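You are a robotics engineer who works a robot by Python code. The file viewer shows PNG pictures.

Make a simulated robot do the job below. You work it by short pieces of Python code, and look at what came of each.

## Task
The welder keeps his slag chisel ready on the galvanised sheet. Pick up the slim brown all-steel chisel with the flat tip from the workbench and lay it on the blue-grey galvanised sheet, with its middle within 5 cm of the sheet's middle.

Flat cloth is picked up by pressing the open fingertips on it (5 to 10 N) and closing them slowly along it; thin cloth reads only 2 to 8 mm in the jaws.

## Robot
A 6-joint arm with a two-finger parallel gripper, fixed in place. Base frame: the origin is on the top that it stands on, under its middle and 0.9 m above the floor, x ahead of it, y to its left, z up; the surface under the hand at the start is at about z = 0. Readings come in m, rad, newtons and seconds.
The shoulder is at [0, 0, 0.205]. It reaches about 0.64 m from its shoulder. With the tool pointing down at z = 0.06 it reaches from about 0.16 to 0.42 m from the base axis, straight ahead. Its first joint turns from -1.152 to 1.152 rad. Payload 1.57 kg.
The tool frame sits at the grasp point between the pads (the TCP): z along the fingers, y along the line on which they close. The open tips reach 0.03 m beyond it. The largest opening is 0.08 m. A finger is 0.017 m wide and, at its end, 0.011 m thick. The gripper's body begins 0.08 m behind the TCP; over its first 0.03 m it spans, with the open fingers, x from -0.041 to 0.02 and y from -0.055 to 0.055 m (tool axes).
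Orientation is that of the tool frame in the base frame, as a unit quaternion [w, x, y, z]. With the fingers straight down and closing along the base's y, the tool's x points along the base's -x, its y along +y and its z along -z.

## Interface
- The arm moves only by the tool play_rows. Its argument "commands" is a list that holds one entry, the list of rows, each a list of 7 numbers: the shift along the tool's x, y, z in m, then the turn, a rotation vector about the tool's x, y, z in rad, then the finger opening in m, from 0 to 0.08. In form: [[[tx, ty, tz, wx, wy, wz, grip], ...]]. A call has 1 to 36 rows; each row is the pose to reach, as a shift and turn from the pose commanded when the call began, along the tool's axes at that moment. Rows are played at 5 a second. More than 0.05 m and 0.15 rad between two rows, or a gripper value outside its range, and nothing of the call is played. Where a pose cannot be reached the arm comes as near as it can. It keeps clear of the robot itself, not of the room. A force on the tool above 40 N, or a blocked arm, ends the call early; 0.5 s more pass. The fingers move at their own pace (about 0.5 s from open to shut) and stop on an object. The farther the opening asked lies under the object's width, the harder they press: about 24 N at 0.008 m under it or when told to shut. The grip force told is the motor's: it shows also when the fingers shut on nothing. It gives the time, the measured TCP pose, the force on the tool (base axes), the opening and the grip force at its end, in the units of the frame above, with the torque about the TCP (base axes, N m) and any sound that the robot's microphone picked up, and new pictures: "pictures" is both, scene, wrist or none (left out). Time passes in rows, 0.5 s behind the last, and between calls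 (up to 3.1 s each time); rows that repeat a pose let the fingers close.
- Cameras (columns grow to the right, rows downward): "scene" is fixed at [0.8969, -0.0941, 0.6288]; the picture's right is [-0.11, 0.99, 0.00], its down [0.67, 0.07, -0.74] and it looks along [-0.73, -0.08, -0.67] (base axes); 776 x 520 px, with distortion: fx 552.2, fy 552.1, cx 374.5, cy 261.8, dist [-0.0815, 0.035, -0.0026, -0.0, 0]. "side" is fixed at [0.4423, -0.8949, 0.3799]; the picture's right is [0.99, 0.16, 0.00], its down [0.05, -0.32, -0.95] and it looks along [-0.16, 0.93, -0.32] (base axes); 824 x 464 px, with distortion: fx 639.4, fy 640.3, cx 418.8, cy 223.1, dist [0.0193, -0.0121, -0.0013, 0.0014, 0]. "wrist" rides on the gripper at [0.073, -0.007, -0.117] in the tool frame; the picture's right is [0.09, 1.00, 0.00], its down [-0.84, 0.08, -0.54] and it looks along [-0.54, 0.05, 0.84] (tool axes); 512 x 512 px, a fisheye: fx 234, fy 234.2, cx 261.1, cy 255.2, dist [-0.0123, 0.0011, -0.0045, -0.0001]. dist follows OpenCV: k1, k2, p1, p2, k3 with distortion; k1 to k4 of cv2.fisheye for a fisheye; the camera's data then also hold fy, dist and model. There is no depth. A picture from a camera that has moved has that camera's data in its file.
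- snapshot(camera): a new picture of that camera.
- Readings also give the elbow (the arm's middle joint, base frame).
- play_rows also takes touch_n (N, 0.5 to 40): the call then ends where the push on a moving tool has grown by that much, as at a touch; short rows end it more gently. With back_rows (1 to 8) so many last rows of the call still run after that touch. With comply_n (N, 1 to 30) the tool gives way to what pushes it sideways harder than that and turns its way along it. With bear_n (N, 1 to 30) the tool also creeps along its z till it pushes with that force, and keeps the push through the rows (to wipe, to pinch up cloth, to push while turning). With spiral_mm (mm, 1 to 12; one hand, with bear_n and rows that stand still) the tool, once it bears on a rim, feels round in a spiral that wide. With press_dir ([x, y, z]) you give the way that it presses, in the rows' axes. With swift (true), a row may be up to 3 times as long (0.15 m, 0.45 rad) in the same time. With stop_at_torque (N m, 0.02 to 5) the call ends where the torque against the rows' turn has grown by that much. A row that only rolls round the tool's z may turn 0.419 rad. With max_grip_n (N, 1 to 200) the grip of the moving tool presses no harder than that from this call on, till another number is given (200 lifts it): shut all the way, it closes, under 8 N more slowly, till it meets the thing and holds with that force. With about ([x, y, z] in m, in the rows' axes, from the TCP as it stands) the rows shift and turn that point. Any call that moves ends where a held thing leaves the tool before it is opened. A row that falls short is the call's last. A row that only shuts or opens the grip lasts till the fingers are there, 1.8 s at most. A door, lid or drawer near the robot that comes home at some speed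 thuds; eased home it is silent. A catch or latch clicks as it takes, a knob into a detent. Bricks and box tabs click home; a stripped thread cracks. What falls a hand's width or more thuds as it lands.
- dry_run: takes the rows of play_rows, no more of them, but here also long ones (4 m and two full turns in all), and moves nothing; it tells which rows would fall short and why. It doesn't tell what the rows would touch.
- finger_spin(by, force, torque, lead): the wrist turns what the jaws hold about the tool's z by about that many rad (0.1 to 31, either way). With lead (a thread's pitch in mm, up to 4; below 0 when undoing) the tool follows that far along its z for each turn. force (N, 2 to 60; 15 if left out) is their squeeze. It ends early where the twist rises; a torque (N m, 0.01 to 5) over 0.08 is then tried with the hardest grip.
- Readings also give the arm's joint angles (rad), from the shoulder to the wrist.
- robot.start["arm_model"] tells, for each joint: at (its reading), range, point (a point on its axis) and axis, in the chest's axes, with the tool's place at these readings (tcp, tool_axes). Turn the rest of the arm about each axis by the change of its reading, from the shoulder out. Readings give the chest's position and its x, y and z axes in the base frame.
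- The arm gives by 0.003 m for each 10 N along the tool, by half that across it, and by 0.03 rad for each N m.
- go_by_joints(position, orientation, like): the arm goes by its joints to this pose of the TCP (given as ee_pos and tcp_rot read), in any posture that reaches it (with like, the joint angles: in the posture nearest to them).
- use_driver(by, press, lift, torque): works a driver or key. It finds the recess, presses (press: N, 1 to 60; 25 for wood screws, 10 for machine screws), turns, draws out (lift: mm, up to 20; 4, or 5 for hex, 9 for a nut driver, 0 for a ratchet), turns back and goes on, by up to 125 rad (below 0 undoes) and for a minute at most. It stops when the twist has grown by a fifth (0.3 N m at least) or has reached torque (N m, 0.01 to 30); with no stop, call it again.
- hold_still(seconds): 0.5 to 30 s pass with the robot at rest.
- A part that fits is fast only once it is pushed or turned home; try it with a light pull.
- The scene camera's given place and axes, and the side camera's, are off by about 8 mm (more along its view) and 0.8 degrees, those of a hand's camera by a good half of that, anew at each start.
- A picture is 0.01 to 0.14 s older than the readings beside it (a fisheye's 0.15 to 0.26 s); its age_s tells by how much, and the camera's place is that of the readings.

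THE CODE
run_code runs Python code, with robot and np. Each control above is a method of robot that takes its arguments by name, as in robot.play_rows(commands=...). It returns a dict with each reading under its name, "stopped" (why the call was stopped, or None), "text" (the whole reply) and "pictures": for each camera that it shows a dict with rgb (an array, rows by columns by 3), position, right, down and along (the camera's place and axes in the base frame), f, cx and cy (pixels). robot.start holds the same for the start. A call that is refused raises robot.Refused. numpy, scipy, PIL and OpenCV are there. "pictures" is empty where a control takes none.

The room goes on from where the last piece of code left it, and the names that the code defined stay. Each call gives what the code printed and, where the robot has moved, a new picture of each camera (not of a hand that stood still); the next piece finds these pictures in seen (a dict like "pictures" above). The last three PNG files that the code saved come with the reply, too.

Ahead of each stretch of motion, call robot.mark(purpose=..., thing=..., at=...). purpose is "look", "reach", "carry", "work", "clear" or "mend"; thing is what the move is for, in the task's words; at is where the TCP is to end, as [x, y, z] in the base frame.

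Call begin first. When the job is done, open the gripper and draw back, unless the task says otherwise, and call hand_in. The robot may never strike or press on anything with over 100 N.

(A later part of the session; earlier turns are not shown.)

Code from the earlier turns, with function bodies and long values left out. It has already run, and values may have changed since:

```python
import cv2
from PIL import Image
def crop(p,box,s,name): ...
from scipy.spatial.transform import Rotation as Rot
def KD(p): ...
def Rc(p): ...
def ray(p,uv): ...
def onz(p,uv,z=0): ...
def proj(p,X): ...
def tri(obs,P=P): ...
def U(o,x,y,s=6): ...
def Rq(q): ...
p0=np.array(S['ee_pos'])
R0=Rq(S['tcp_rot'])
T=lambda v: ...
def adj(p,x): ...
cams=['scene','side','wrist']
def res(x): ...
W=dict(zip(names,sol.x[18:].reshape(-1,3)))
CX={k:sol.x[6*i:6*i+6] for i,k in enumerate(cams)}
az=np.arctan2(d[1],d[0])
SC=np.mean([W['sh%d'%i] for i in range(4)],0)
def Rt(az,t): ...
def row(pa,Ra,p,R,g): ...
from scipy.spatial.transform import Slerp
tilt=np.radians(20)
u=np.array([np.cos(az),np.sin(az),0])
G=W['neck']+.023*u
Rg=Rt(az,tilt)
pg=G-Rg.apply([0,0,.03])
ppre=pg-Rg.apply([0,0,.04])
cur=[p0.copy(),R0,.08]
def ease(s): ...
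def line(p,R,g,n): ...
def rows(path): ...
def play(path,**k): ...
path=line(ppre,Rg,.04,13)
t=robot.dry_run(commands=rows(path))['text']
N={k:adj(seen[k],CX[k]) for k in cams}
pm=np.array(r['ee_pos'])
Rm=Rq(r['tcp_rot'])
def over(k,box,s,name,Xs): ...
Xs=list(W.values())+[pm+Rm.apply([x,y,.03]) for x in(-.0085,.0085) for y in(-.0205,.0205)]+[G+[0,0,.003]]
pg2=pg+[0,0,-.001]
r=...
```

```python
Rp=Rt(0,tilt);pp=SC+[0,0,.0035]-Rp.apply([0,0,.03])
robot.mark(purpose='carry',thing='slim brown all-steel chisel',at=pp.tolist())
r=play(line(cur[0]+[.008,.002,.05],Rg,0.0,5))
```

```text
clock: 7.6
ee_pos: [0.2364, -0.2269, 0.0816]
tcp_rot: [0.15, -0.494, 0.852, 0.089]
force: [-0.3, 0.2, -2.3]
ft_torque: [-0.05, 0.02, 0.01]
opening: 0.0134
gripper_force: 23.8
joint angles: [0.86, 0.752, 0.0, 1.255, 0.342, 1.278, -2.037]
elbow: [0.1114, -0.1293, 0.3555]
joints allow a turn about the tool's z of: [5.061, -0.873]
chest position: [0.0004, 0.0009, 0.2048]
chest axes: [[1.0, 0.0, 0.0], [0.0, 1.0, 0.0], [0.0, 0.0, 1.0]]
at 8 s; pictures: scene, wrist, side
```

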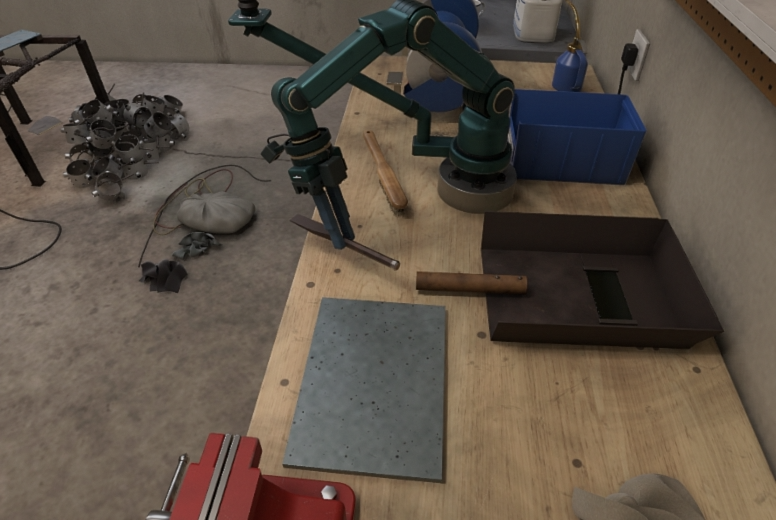

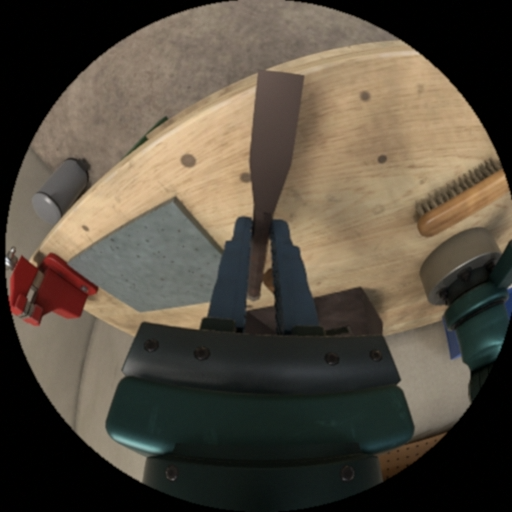

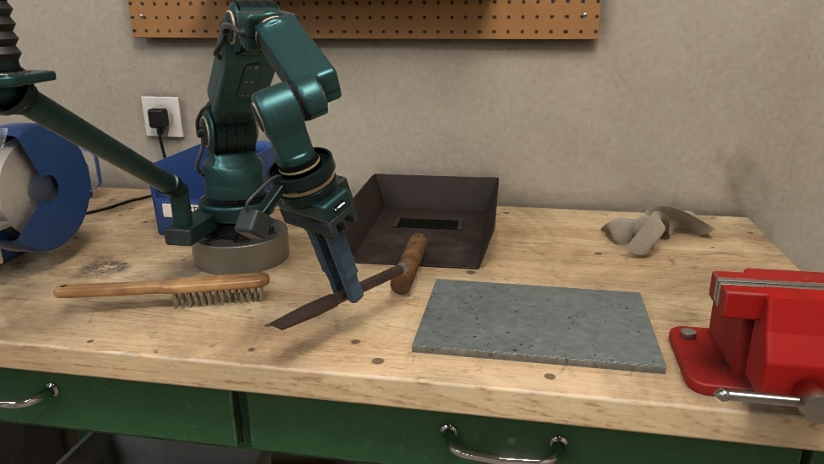

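```python
z0=cur[0][2];pe=pp+[0,0,.012];n=14
path=line(pe,Rp,0.0,n)
for i,w in enumerate(path):
    s=max(0,((i+1)/n-.45)/.55);w[0][2]=z0+(pe[2]-z0)*ease(s)
t=robot.dry_run(commands=rows(path))['text'];print(t,pp)
if 'every row' in t:
    r=play(path)
    if not r['stopped'] and r['opening']>.01:
        r=play([(pp+[0,0,dz],Rp,0.0) for dz in(.008,.005,.003,.0015,0,-.001,-.002,-.003)],touch_n=2.5)
```

```text
every row is in reach [ 0.4484 -0.1526  0.041 ]
clock: 10.5
ee_pos: [0.428, -0.159, 0.0615]
tcp_rot: [0.172, -0.052, 0.984, 0.008]
force: [-0.4, 0.2, 0.2]
ft_torque: [0.04, 0.01, 0.01]
opening: 0.0002
gripper_force: 14.5
joint angles: [0.333, 0.99, 0.0, 0.909, 0.176, 0.932, -0.522]
elbow: [0.1891, -0.0698, 0.3119]
joints allow a turn about the tool's z of: [3.491, -2.443]
chest position: [0.0004, 0.0009, 0.2048]
chest axes: [[1.0, 0.0, 0.0], [0.0, 1.0, 0.0], [0.0, 0.0, 1.0]]
stopped in row 12: the held thing left the tool; the commanded pose is now the measured one
at 10 s; pictures: scene, wrist, side
```

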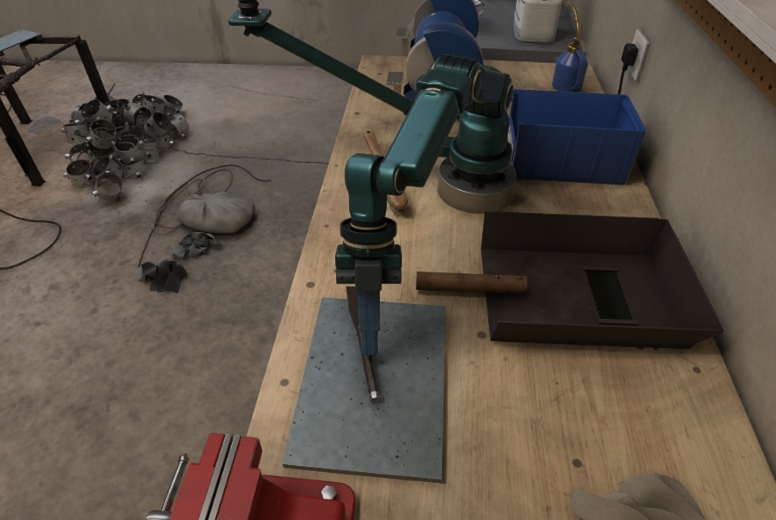

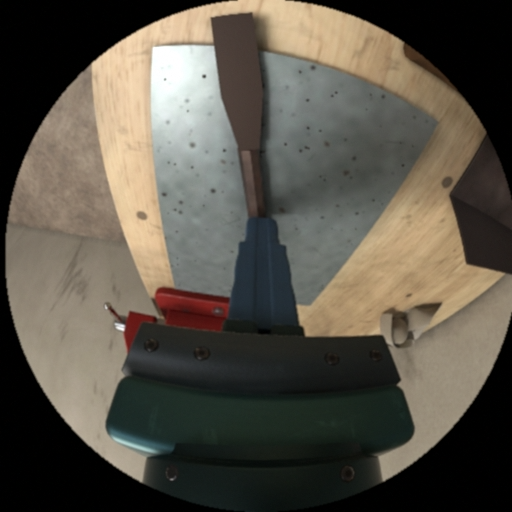

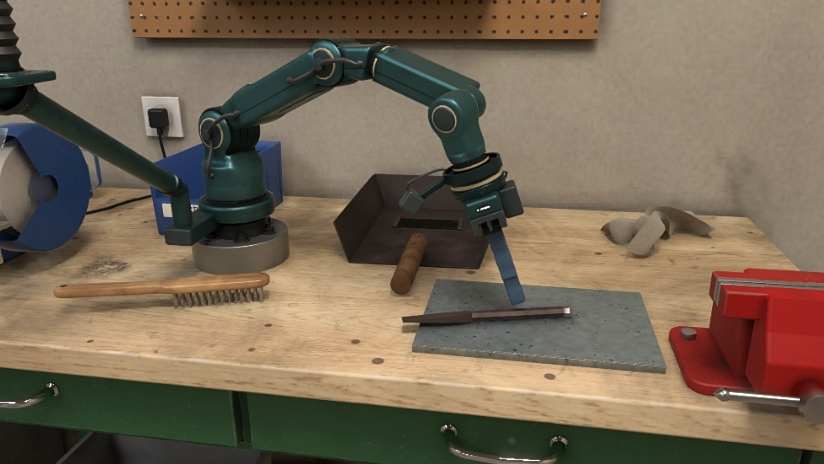

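```python
N={k:adj(seen[k],CX[k]) for k in cams}
pm=np.array(r['ee_pos']);Rm=Rq(r['tcp_rot'])
Xs=[W[k] for k in W if k[0] in 'ks']+[pm+Rm.apply([x,y,.03]) for x in(-.0085,.0085) for y in(-.011,0,.011)]
over('wrist',(140,0,380,250),4,'a.png',Xs);over('side',(390,270,590,360),7,'b.png',Xs);over('scene',(315,275,425,415),8,'c.png',Xs)
```

```text
at 10 s; pictures: a.png, b.png, c.png
```

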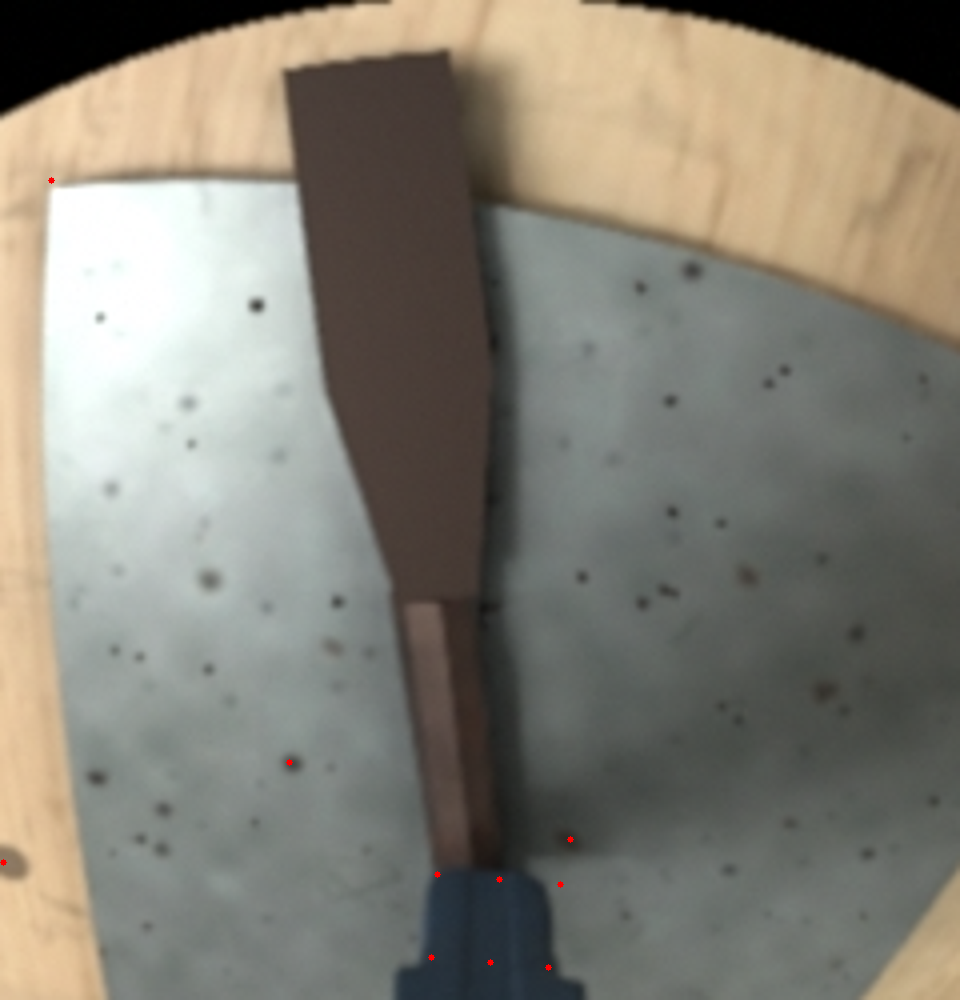

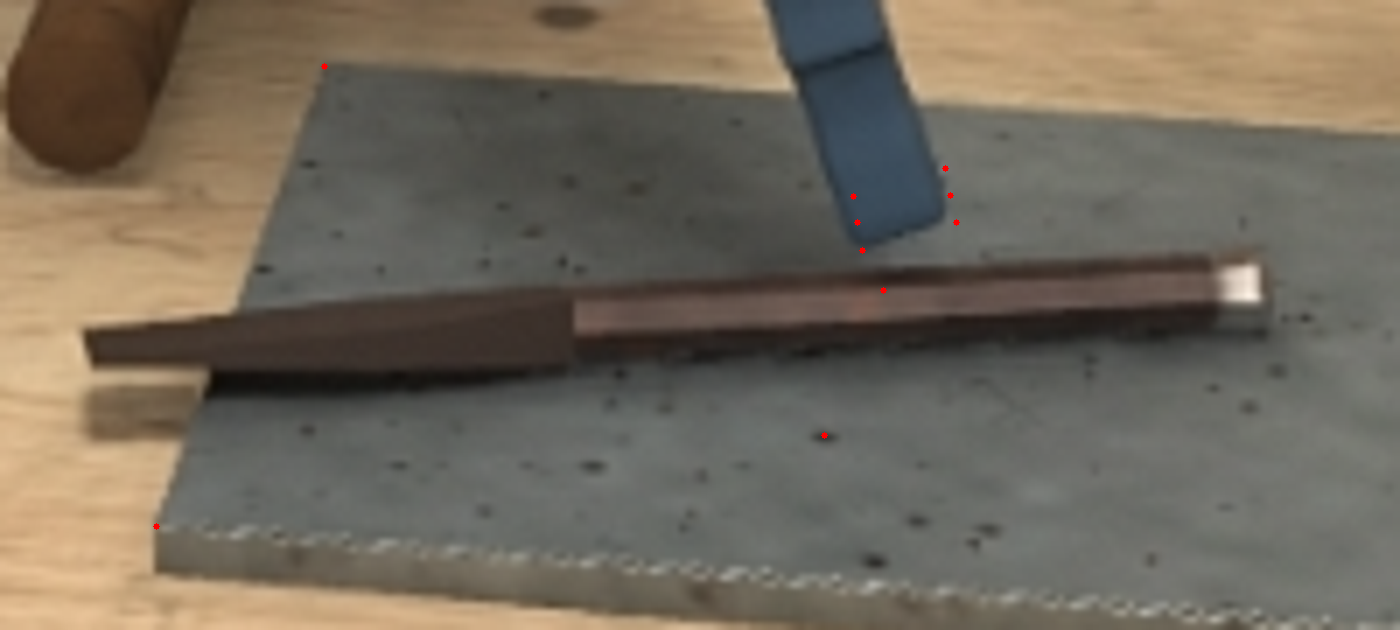

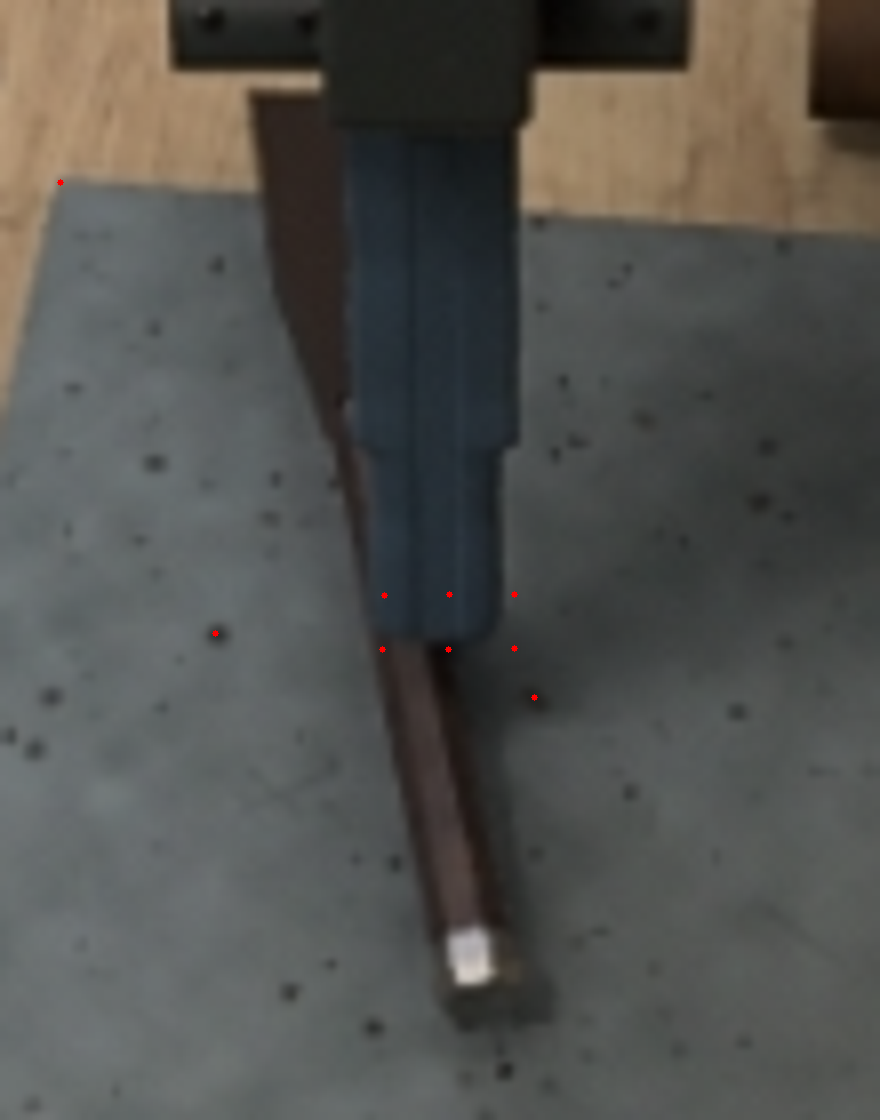

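```python
a=(140,0);b=(390,270);c=(315,275)
o={'tipB':dict(wrist=U(a,284,71,4),side=U(b,92,365,7),scene=U(c,249,90,8)),
'tipA':dict(wrist=U(a,449,49,4),side=U(b,82,330,7)),
'neckTop':dict(wrist=U(a,394,600,4),side=U(b,573,308,7)),
'head':dict(side=U(b,1240,288,7),scene=U(c,478,972,8))}
V={}
for k in o: V[k],e=tri(o[k],N);print(k,V[k],e)
tp=(V['tipA']+V['tipB'])/2;d=V['head']-tp;az2=np.arctan2(d[1],d[0]);u=np.array([np.cos(az2),np.sin(az2),0])
print(np.degrees(az2),np.linalg.norm(d),(V['neckTop']-tp)@u,'mid',tp+u*.105,np.linalg.norm((tp+u*.105-SC)[:2]))
zc=SC[2]+.007
e1,e2=onz(N['wrist'],U(a,412,720,4),zc),onz(N['wrist'],U(a,489,715,4),zc);print(e1,e2,np.linalg.norm(e1-e2))
G2=tp+u*.109;G2[2]=SC[2];print(G2)
for t in (10,12,13,14,15):
    for nm,c_,A in(('pickup',G2+[0,0,.025],az2),('place',SC+[0,0,.012],0),('place-1cm',SC+[-.01,.002,.012],0)):
        R=Rt(A,np.radians(t));p=c_-R.apply([0,0,.03])
        print(t,nm,robot.dry_run(commands=rows([(p,R,.04)]))['text'][:100])
```

```text
tipB [ 0.3034 -0.2117  0.019 ] [np.float64(1.2), np.float64(0.7), np.float64(0.8)]
tipA [ 0.2979 -0.1921  0.0147] [np.float64(0.8), np.float64(0.8)]
neckTop [ 0.3827 -0.1848  0.0228] [np.float64(0.2), np.float64(0.2)]
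head [ 0.4969 -0.1472  0.0179] [np.float64(0.4), np.float64(0.4)]
15.583017450254683 0.20378387242943755 0.08369763628269695 mid [ 0.4018 -0.1737  0.0169] 0.0607036031003636
[ 0.4091 -0.1788  0.0163] [ 0.4054 -0.166   0.0163] 0.01329913539722651
[ 0.4056 -0.1726  0.0093]
10 pickup every row is in reach
10 place would fall short: row 1 (row 1: the arm is stretched; short by 0.013 m and 0.087 rad; no clear postu
10 place-1cm would fall short: row 1 (row 1: the arm is stretched; short by 0.007 m and 0.052 rad; no clear postu
12 pickup every row is in reach
12 place would fall short: row 1 (row 1: the arm is stretched; short by 0.011 m and 0.07 rad; no clear postur
12 place-1cm would fall short: row 1 (row 1: the arm is stretched; short by 0.003 m and 0.035 rad; no clear postu
13 pickup every row is in reach
13 place would fall short: row 1 (row 1: the arm is stretched; short by 0.008 m and 0.035 rad; no clear postu
13 place-1cm every row is in reach
14 pickup every row is in reach
14 place would fall short: row 1 (row 1: the arm is stretched; short by 0.005 m and 0.017 rad; no clear postu
14 place-1cm every row is in reach
15 pickup every row is in reach
15 place would fall short: row 1 (row 1: the arm is stretched; short by 0.003 m and 0.017 rad; no clear postu
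15 place-1cm every row is in reach
at 10 s; pictures: scene, wrist, side
```

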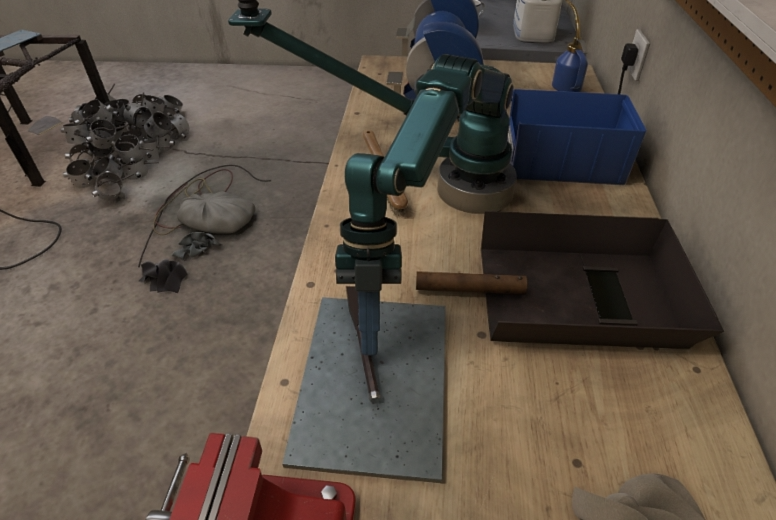

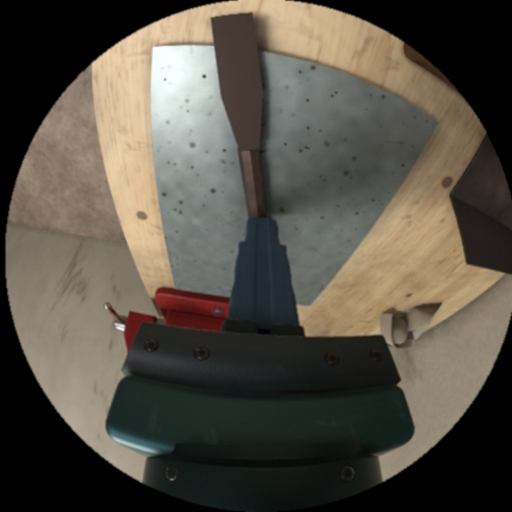

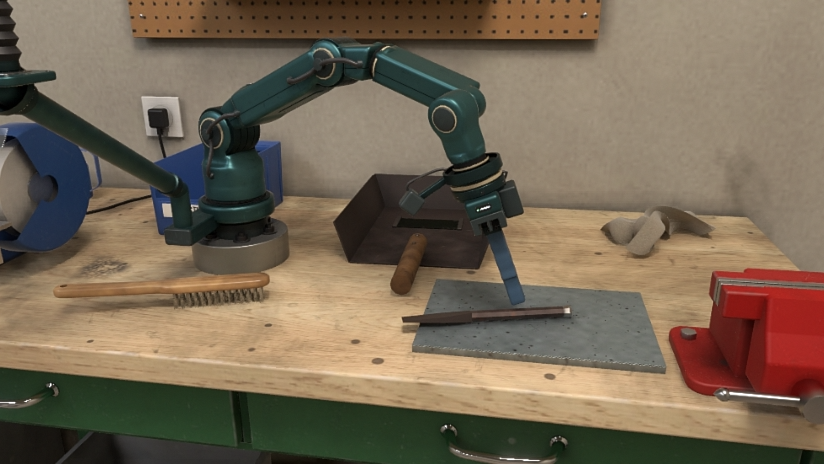

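```python
tilt=np.radians(14);Rg=Rt(az2,tilt);pg=G2+[0,0,.001]-Rg.apply([0,0,.03])
robot.mark(purpose='mend',thing='slim brown all-steel chisel',at=pg.tolist())
path=[(p,R,.034) for p,R,g in line(pg+[0,0,.019],Rg,.034,5)]
for w in path[:3]: w[0][2]=cur[0][2]
r=play(path)
if not r['stopped']:
    r=play([(pg+[0,0,dz],Rg,.034) for dz in(.014,.009,.005,.003,.002,.001,0,-.001,-.002,-.003,-.004)],touch_n=3)
print(pg)
```

```text
clock: 11.9
ee_pos: [0.3992, -0.1739, 0.0586]
tcp_rot: [0.121, -0.135, 0.983, 0.016]
force: [-0.8, 0.3, -0.5]
ft_torque: [-0.01, 0.0, 0.0]
opening: 0.0343
gripper_force: 0.1
joint angles: [0.393, 1.007, 0.0, 0.86, 0.169, 1.086, -0.73]
elbow: [0.1878, -0.0791, 0.3076]
joints allow a turn about the tool's z of: [3.665, -2.269]
chest position: [0.0004, 0.0009, 0.2048]
chest axes: [[1.0, 0.0, 0.0], [0.0, 1.0, 0.0], [0.0, 0.0, 1.0]]
clock: 14.2
ee_pos: [0.3995, -0.1741, 0.04]
tcp_rot: [0.12, -0.135, 0.983, 0.016]
force: [0.8, 0.1, 1.0]
ft_torque: [0.0, 0.02, -0.01]
opening: 0.0343
gripper_force: 0.2
joint angles: [0.393, 1.038, 0.0, 0.883, 0.175, 1.033, -0.74]
elbow: [0.1906, -0.0795, 0.2996]
joints allow a turn about the tool's z of: [3.665, -2.269]
chest position: [0.0004, 0.0009, 0.2048]
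chest axes: [[1.0, 0.0, 0.0], [0.0, 1.0, 0.0], [0.0, 0.0, 1.0]]
stopped in row 9: the force on the tool changed by as much as was asked; the commanded pose now lies on the row's line, as far along as the tool got
[ 0.3986 -0.1746  0.0394]
at 14 s; pictures: scene, wrist, side
```

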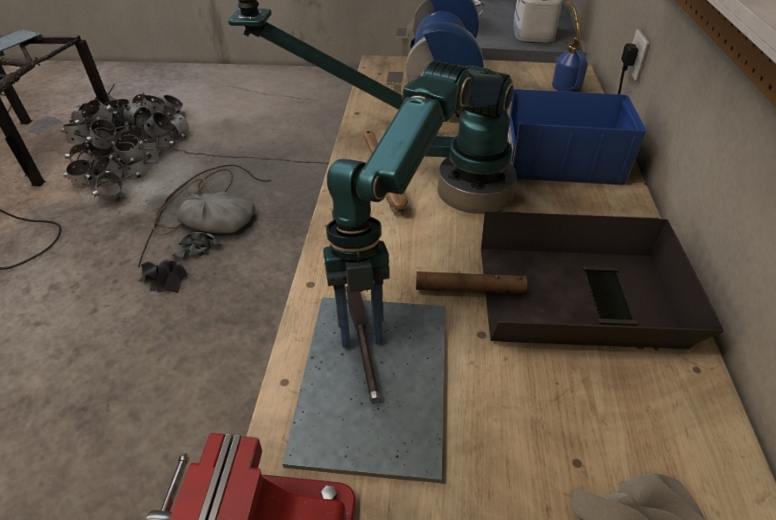

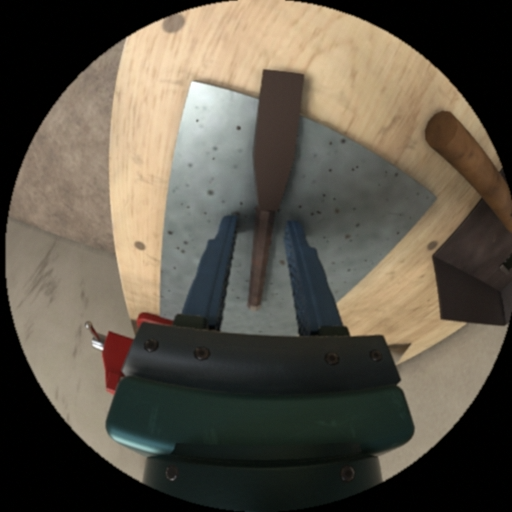

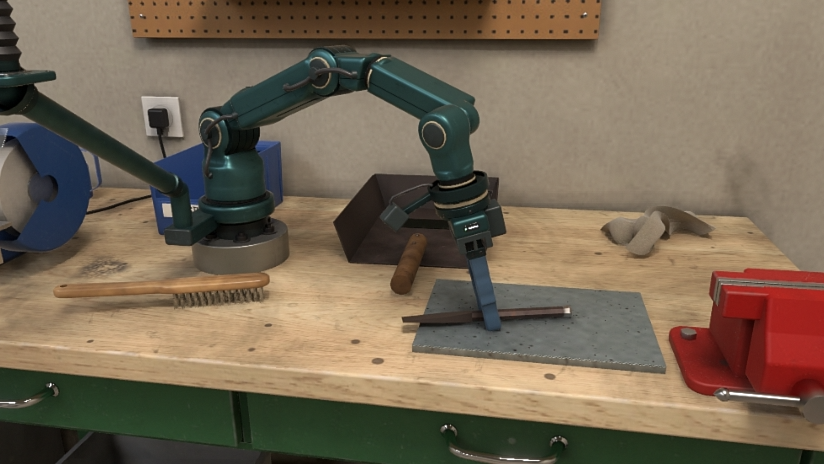

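```python
cur[0]=np.array([pg[0],pg[1],.0398]);cur[1]=Rg
r=play([(cur[0],cur[1],0.0)]*2)
w0=robot.snapshot(camera='wrist')['pictures']['wrist'];crop(w0,(200,50,330,330),4,'a.png')
s0=robot.snapshot(camera='side')['pictures']['side'];crop(s0,(390,270,590,360),7,'b.png')
```

```text
clock: 14.9
ee_pos: [0.3996, -0.1741, 0.04]
tcp_rot: [0.121, -0.135, 0.983, 0.016]
force: [-0.1, 0.1, 0.8]
mean force: [0.24, -0.16, 0.48]
ft_torque: [-0.02, -0.02, 0.01]
opening: 0.0135
gripper_force: 24.3
joint angles: [0.393, 1.038, 0.0, 0.883, 0.175, 1.033, -0.74]
elbow: [0.1906, -0.0795, 0.2996]
joints allow a turn about the tool's z of: [3.665, -2.269]
chest position: [0.0004, 0.0009, 0.2048]
chest axes: [[1.0, 0.0, 0.0], [0.0, 1.0, 0.0], [0.0, 0.0, 1.0]]
at 15 s; pictures: scene, wrist, side, a.png, b.png
```

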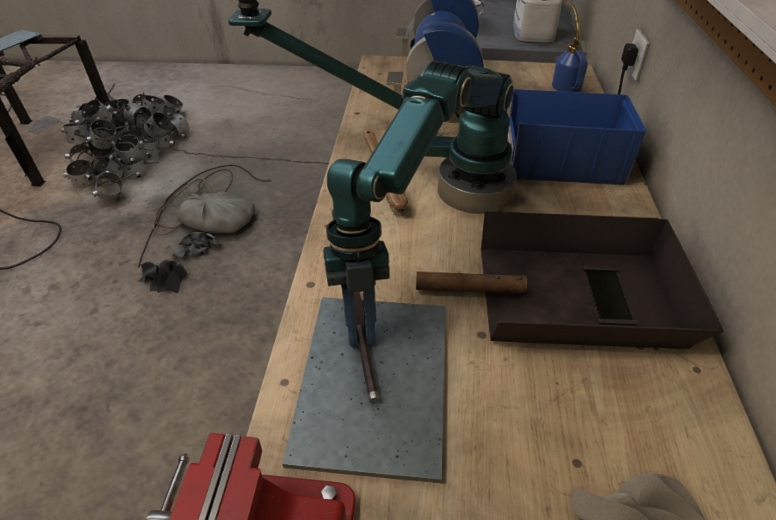

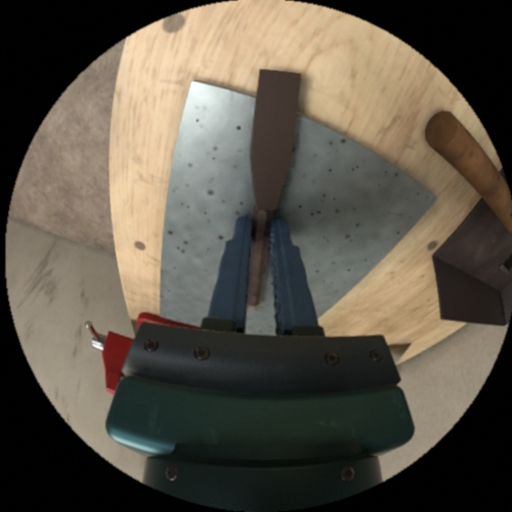

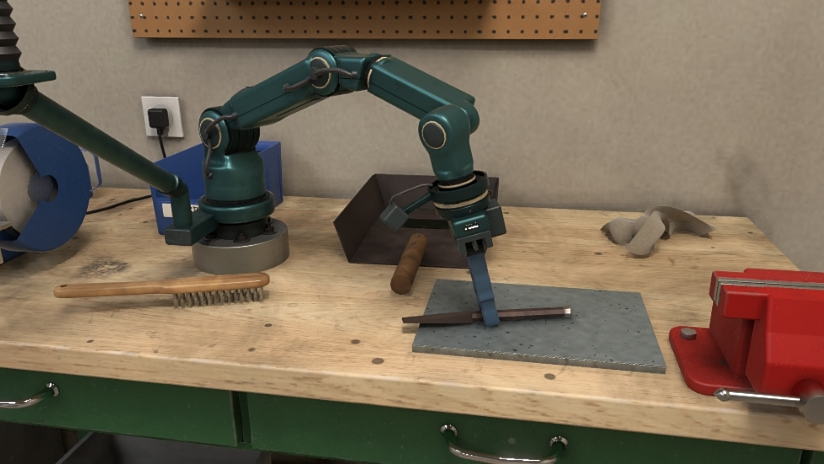

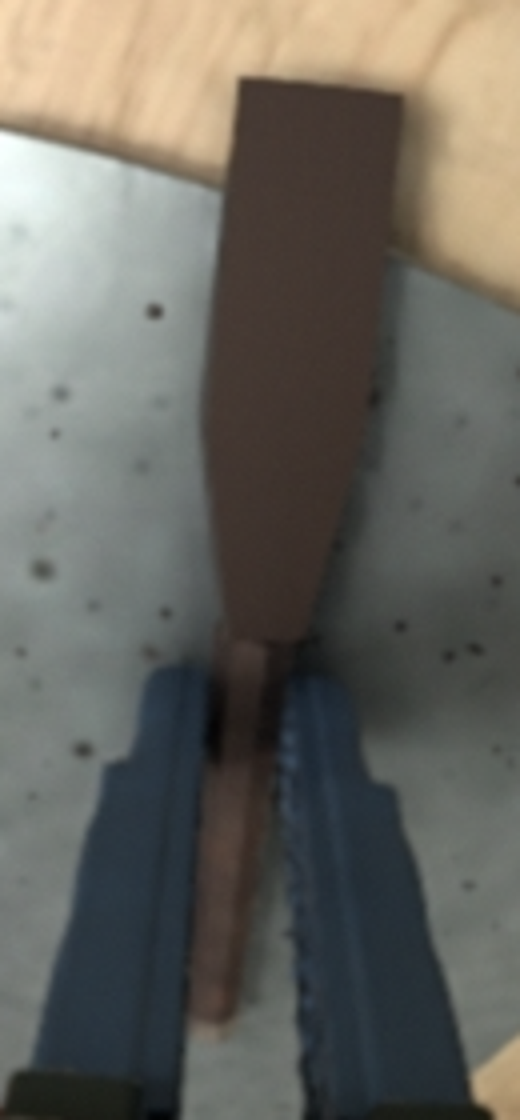

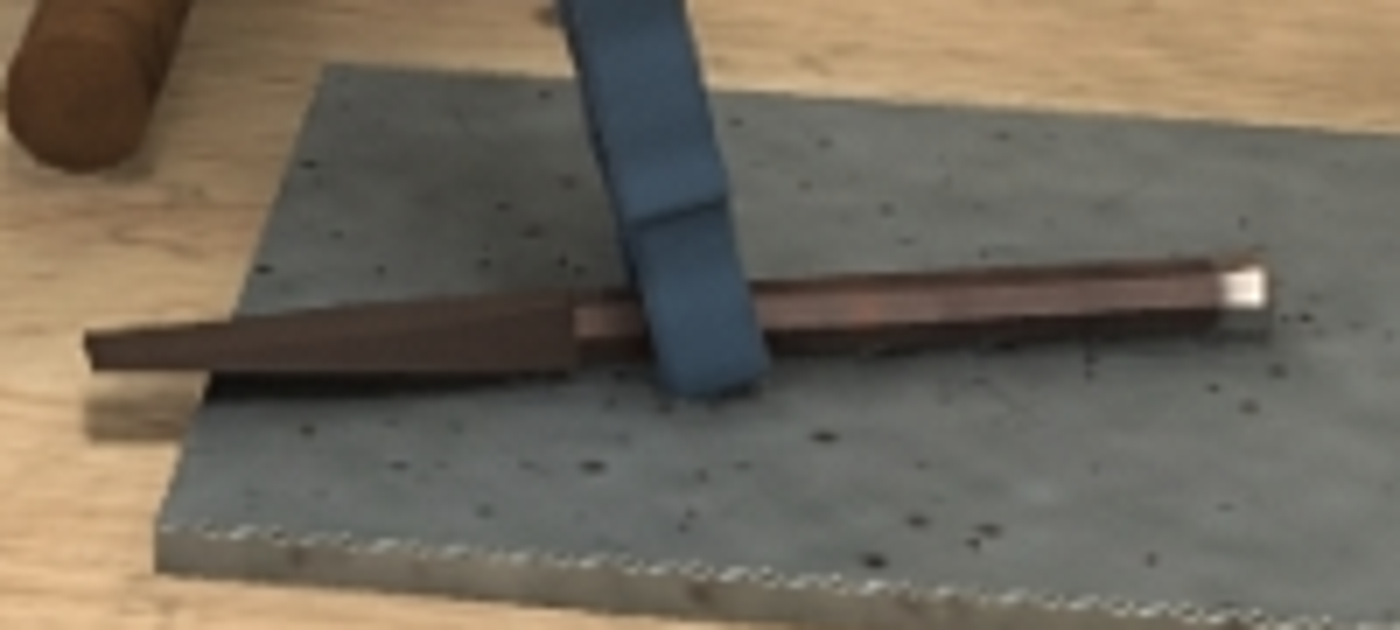

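```python
Rp=Rt(0,tilt);pp=SC+[-.013,.003,0]-Rp.apply([0,0,.03]);pp[2]=.0398
path=line(pp,Rp,0.0,8)
for w,dz in zip(path,(.004,.008,.010,.010,.009,.007,.005,.003)): w[0][2]=.0398+dz
t=robot.dry_run(commands=rows(path))['text'];print(t,pp)
if 'every row' in t:
    robot.mark(purpose='carry',thing='slim brown all-steel chisel',at=pp.tolist())
    r=play(path)
    if not r['stopped'] and r['opening']>.01:
        r=play([(pp+[0,0,dz],Rp,0.0) for dz in(.0015,0,-.001,-.002,-.003)],touch_n=2.5)
```

```text
every row is in reach [ 0.4384 -0.1496  0.0398]
clock: 17.1
ee_pos: [0.4387, -0.1483, 0.0443]
tcp_rot: [0.121, -0.001, 0.993, -0.001]
force: [0.4, 1.0, -2.0]
ft_torque: [-0.01, 0.01, 0.0]
opening: 0.0135
gripper_force: 24.2
joint angles: [0.269, 1.19, 0.0, 0.567, 0.07, 1.152, -0.293]
elbow: [0.2102, -0.0597, 0.2681]
joints allow a turn about the tool's z of: [3.316, -2.618]
chest position: [0.0004, 0.0009, 0.2048]
chest axes: [[1.0, 0.0, 0.0], [0.0, 1.0, 0.0], [0.0, 0.0, 1.0]]
clock: 18.5
ee_pos: [0.4387, -0.1497, 0.0407]
tcp_rot: [0.121, -0.001, 0.993, 0.0]
force: [0.0, -0.6, -2.3]
ft_torque: [-0.01, 0.02, 0.01]
opening: 0.013
gripper_force: 24.1
joint angles: [0.271, 1.197, 0.0, 0.567, 0.072, 1.147, -0.295]
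elbow: [0.212, -0.0596, 0.2693]
joints allow a turn about the tool's z of: [3.316, -2.618]
chest position: [0.0004, 0.0009, 0.2048]
chest axes: [[1.0, 0.0, 0.0], [0.0, 1.0, 0.0], [0.0, 0.0, 1.0]]
stopped in row 5: the force on the tool changed by as much as was asked; the commanded pose now lies on the row's line, as far along as the tool got
at 19 s; pictures: scene, wrist, side
```

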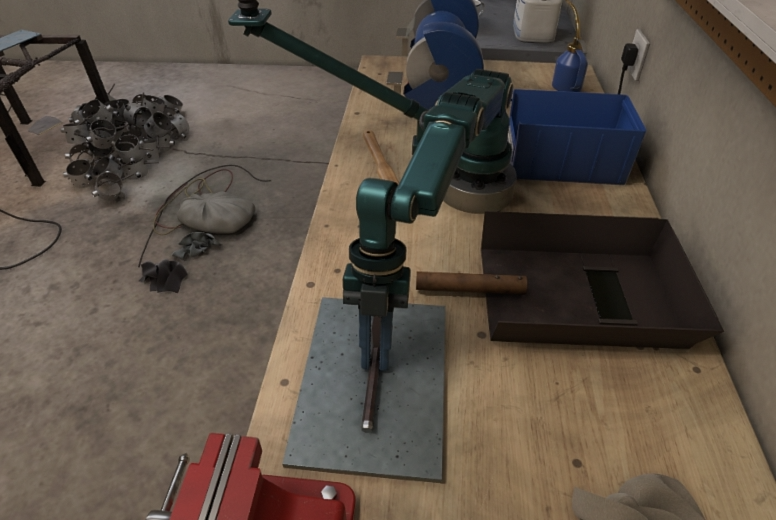

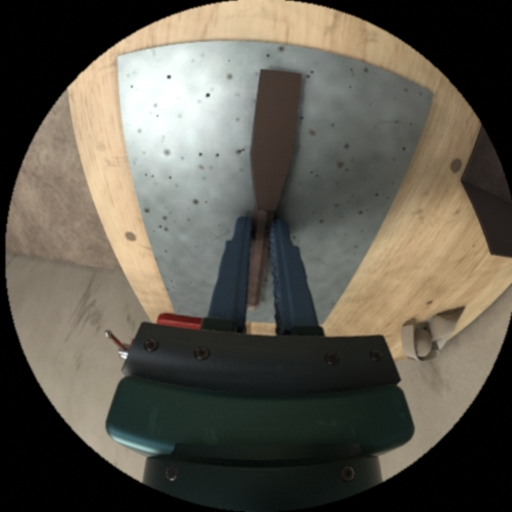

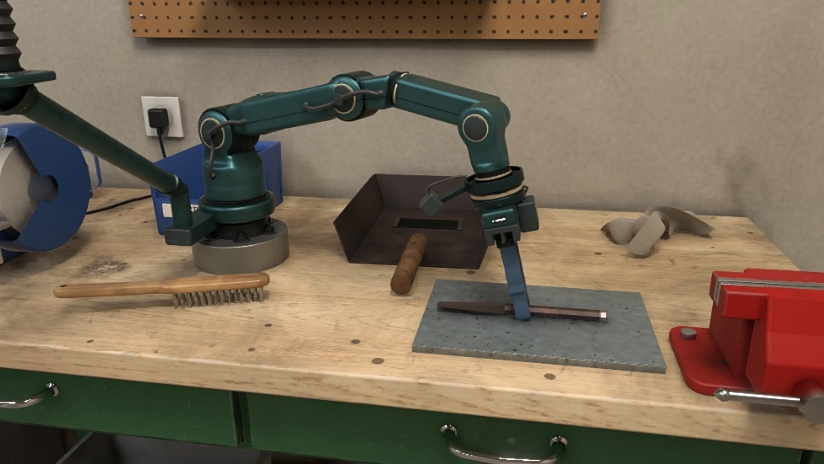

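```python
cur[1]=Rp
pe=cur[0]+[-.06,.005,.11]
robot.mark(purpose='clear',thing='slim brown all-steel chisel',at=pe.tolist())
q=cur[0]+[0,0,-.0007]
path=[(q,Rp,.016),(q,Rp,.03)]+[(q+(pe-q)*ease(s),Rp,min(.08,.035+.08*s)) for s in np.arange(1,8)/7]
t=robot.dry_run(commands=rows(path))['text'];print(t)
if 'every row' in t:
    r=play(path)
    F={k:robot.snapshot(camera=k)['pictures'][k] for k in cams}
    N={k:adj(F[k],CX[k]) for k in cams}
    Xs=[W['sh%d'%i] for i in range(4)]+[SC]
    over('side',(400,265,690,395),4,'a.png',Xs);over('scene',(265,280,465,500),4,'b.png',Xs)
```

```text
every row is in reach
clock: 21.0
ee_pos: [0.3788, -0.1462, 0.1511]
tcp_rot: [0.122, -0.001, 0.993, 0.0]
force: [0.4, -0.6, -0.6]
ft_torque: [0.02, -0.03, 0.0]
opening: 0.0798
gripper_force: 0.1
joint angles: [0.307, 0.679, 0.0, 1.033, 0.079, 1.197, -0.33]
elbow: [0.1526, -0.0506, 0.3646]
joints allow a turn about the tool's z of: [3.316, -2.618]
chest position: [0.0004, 0.0009, 0.2048]
chest axes: [[1.0, 0.0, 0.0], [0.0, 1.0, 0.0], [0.0, 0.0, 1.0]]
at 21 s; pictures: scene, wrist, side, a.png, b.png
```

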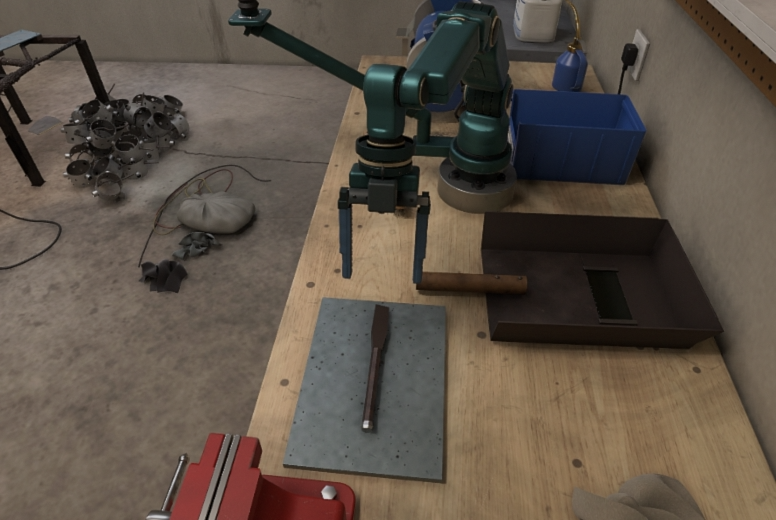

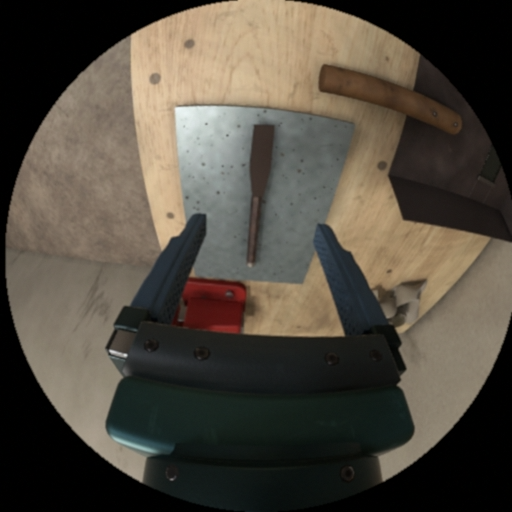

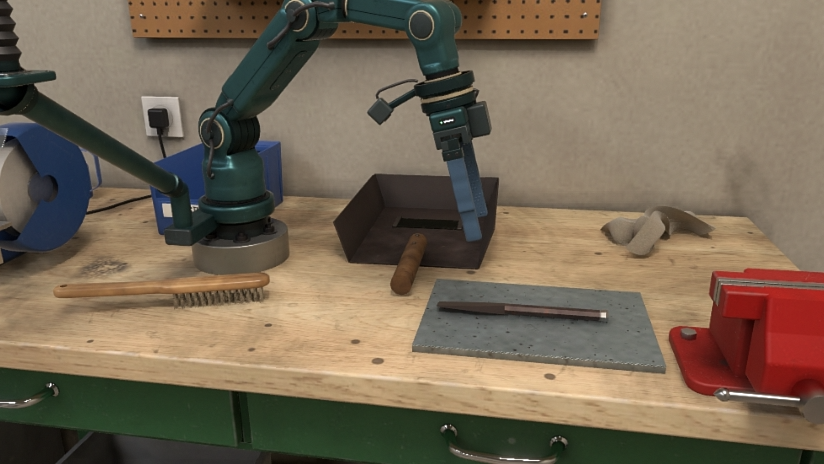

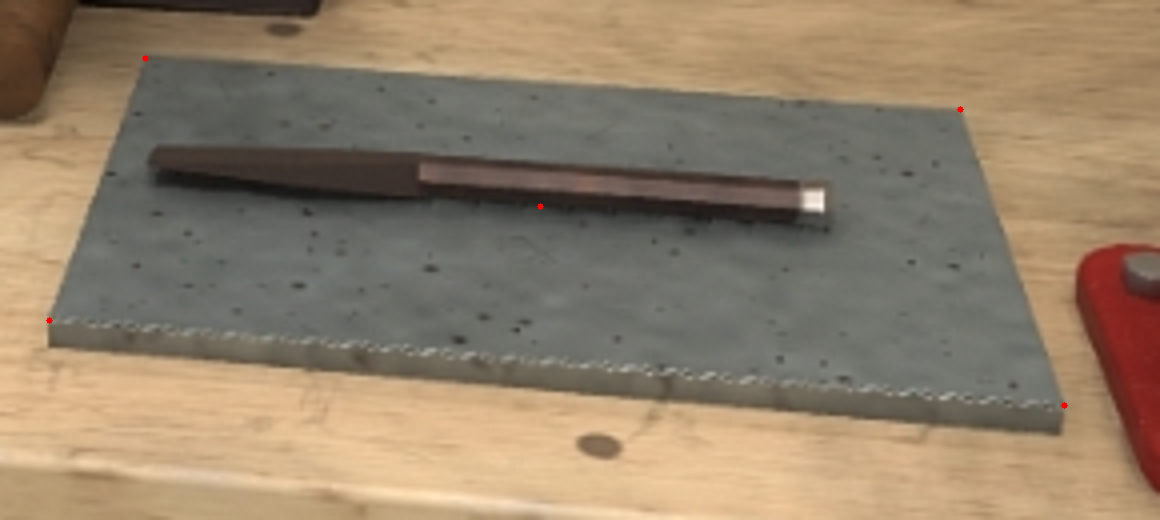

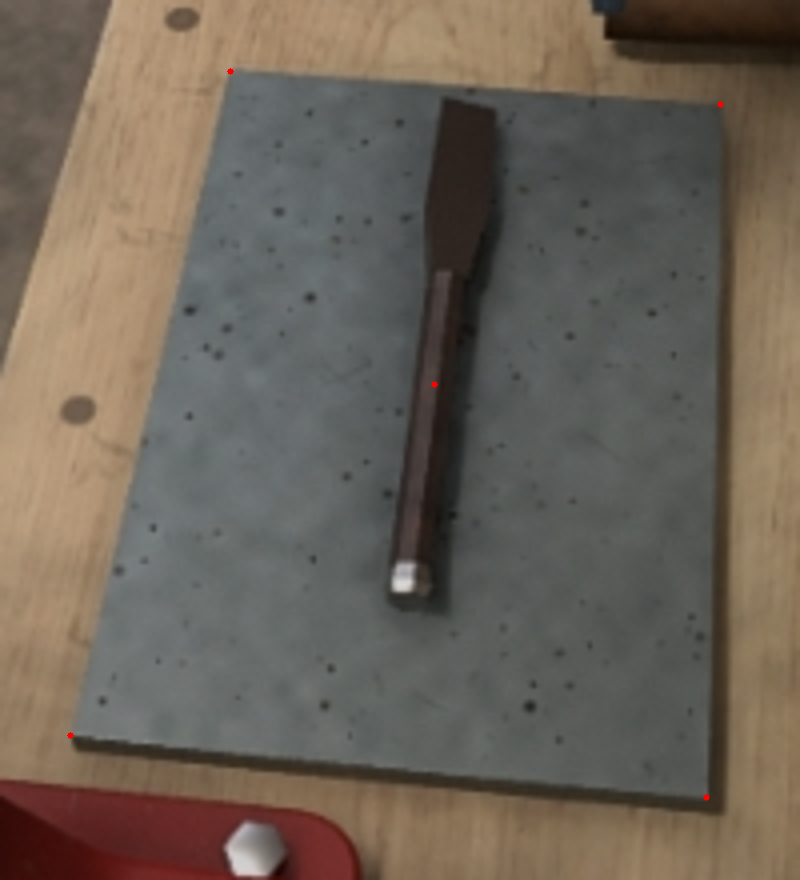

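```python
a=(265,280);b=(400,265)
t1=tri(dict(scene=U(a,469,104,4),side=U(b,153,157,4)),N)[0];t2=tri(dict(scene=U(a,410,592,4),side=U(b,828,203,4)),N)[0]
print(t1,t2,np.linalg.norm(((t1+t2)/2-SC)[:2]))
```

```text
[ 0.3365 -0.1527  0.0167] [ 0.5438 -0.1514  0.018 ] 0.018555944668660285
at 21 s; pictures: none, as the robot has not moved
```

Request:
hand_in()

```text
Handed in.
```

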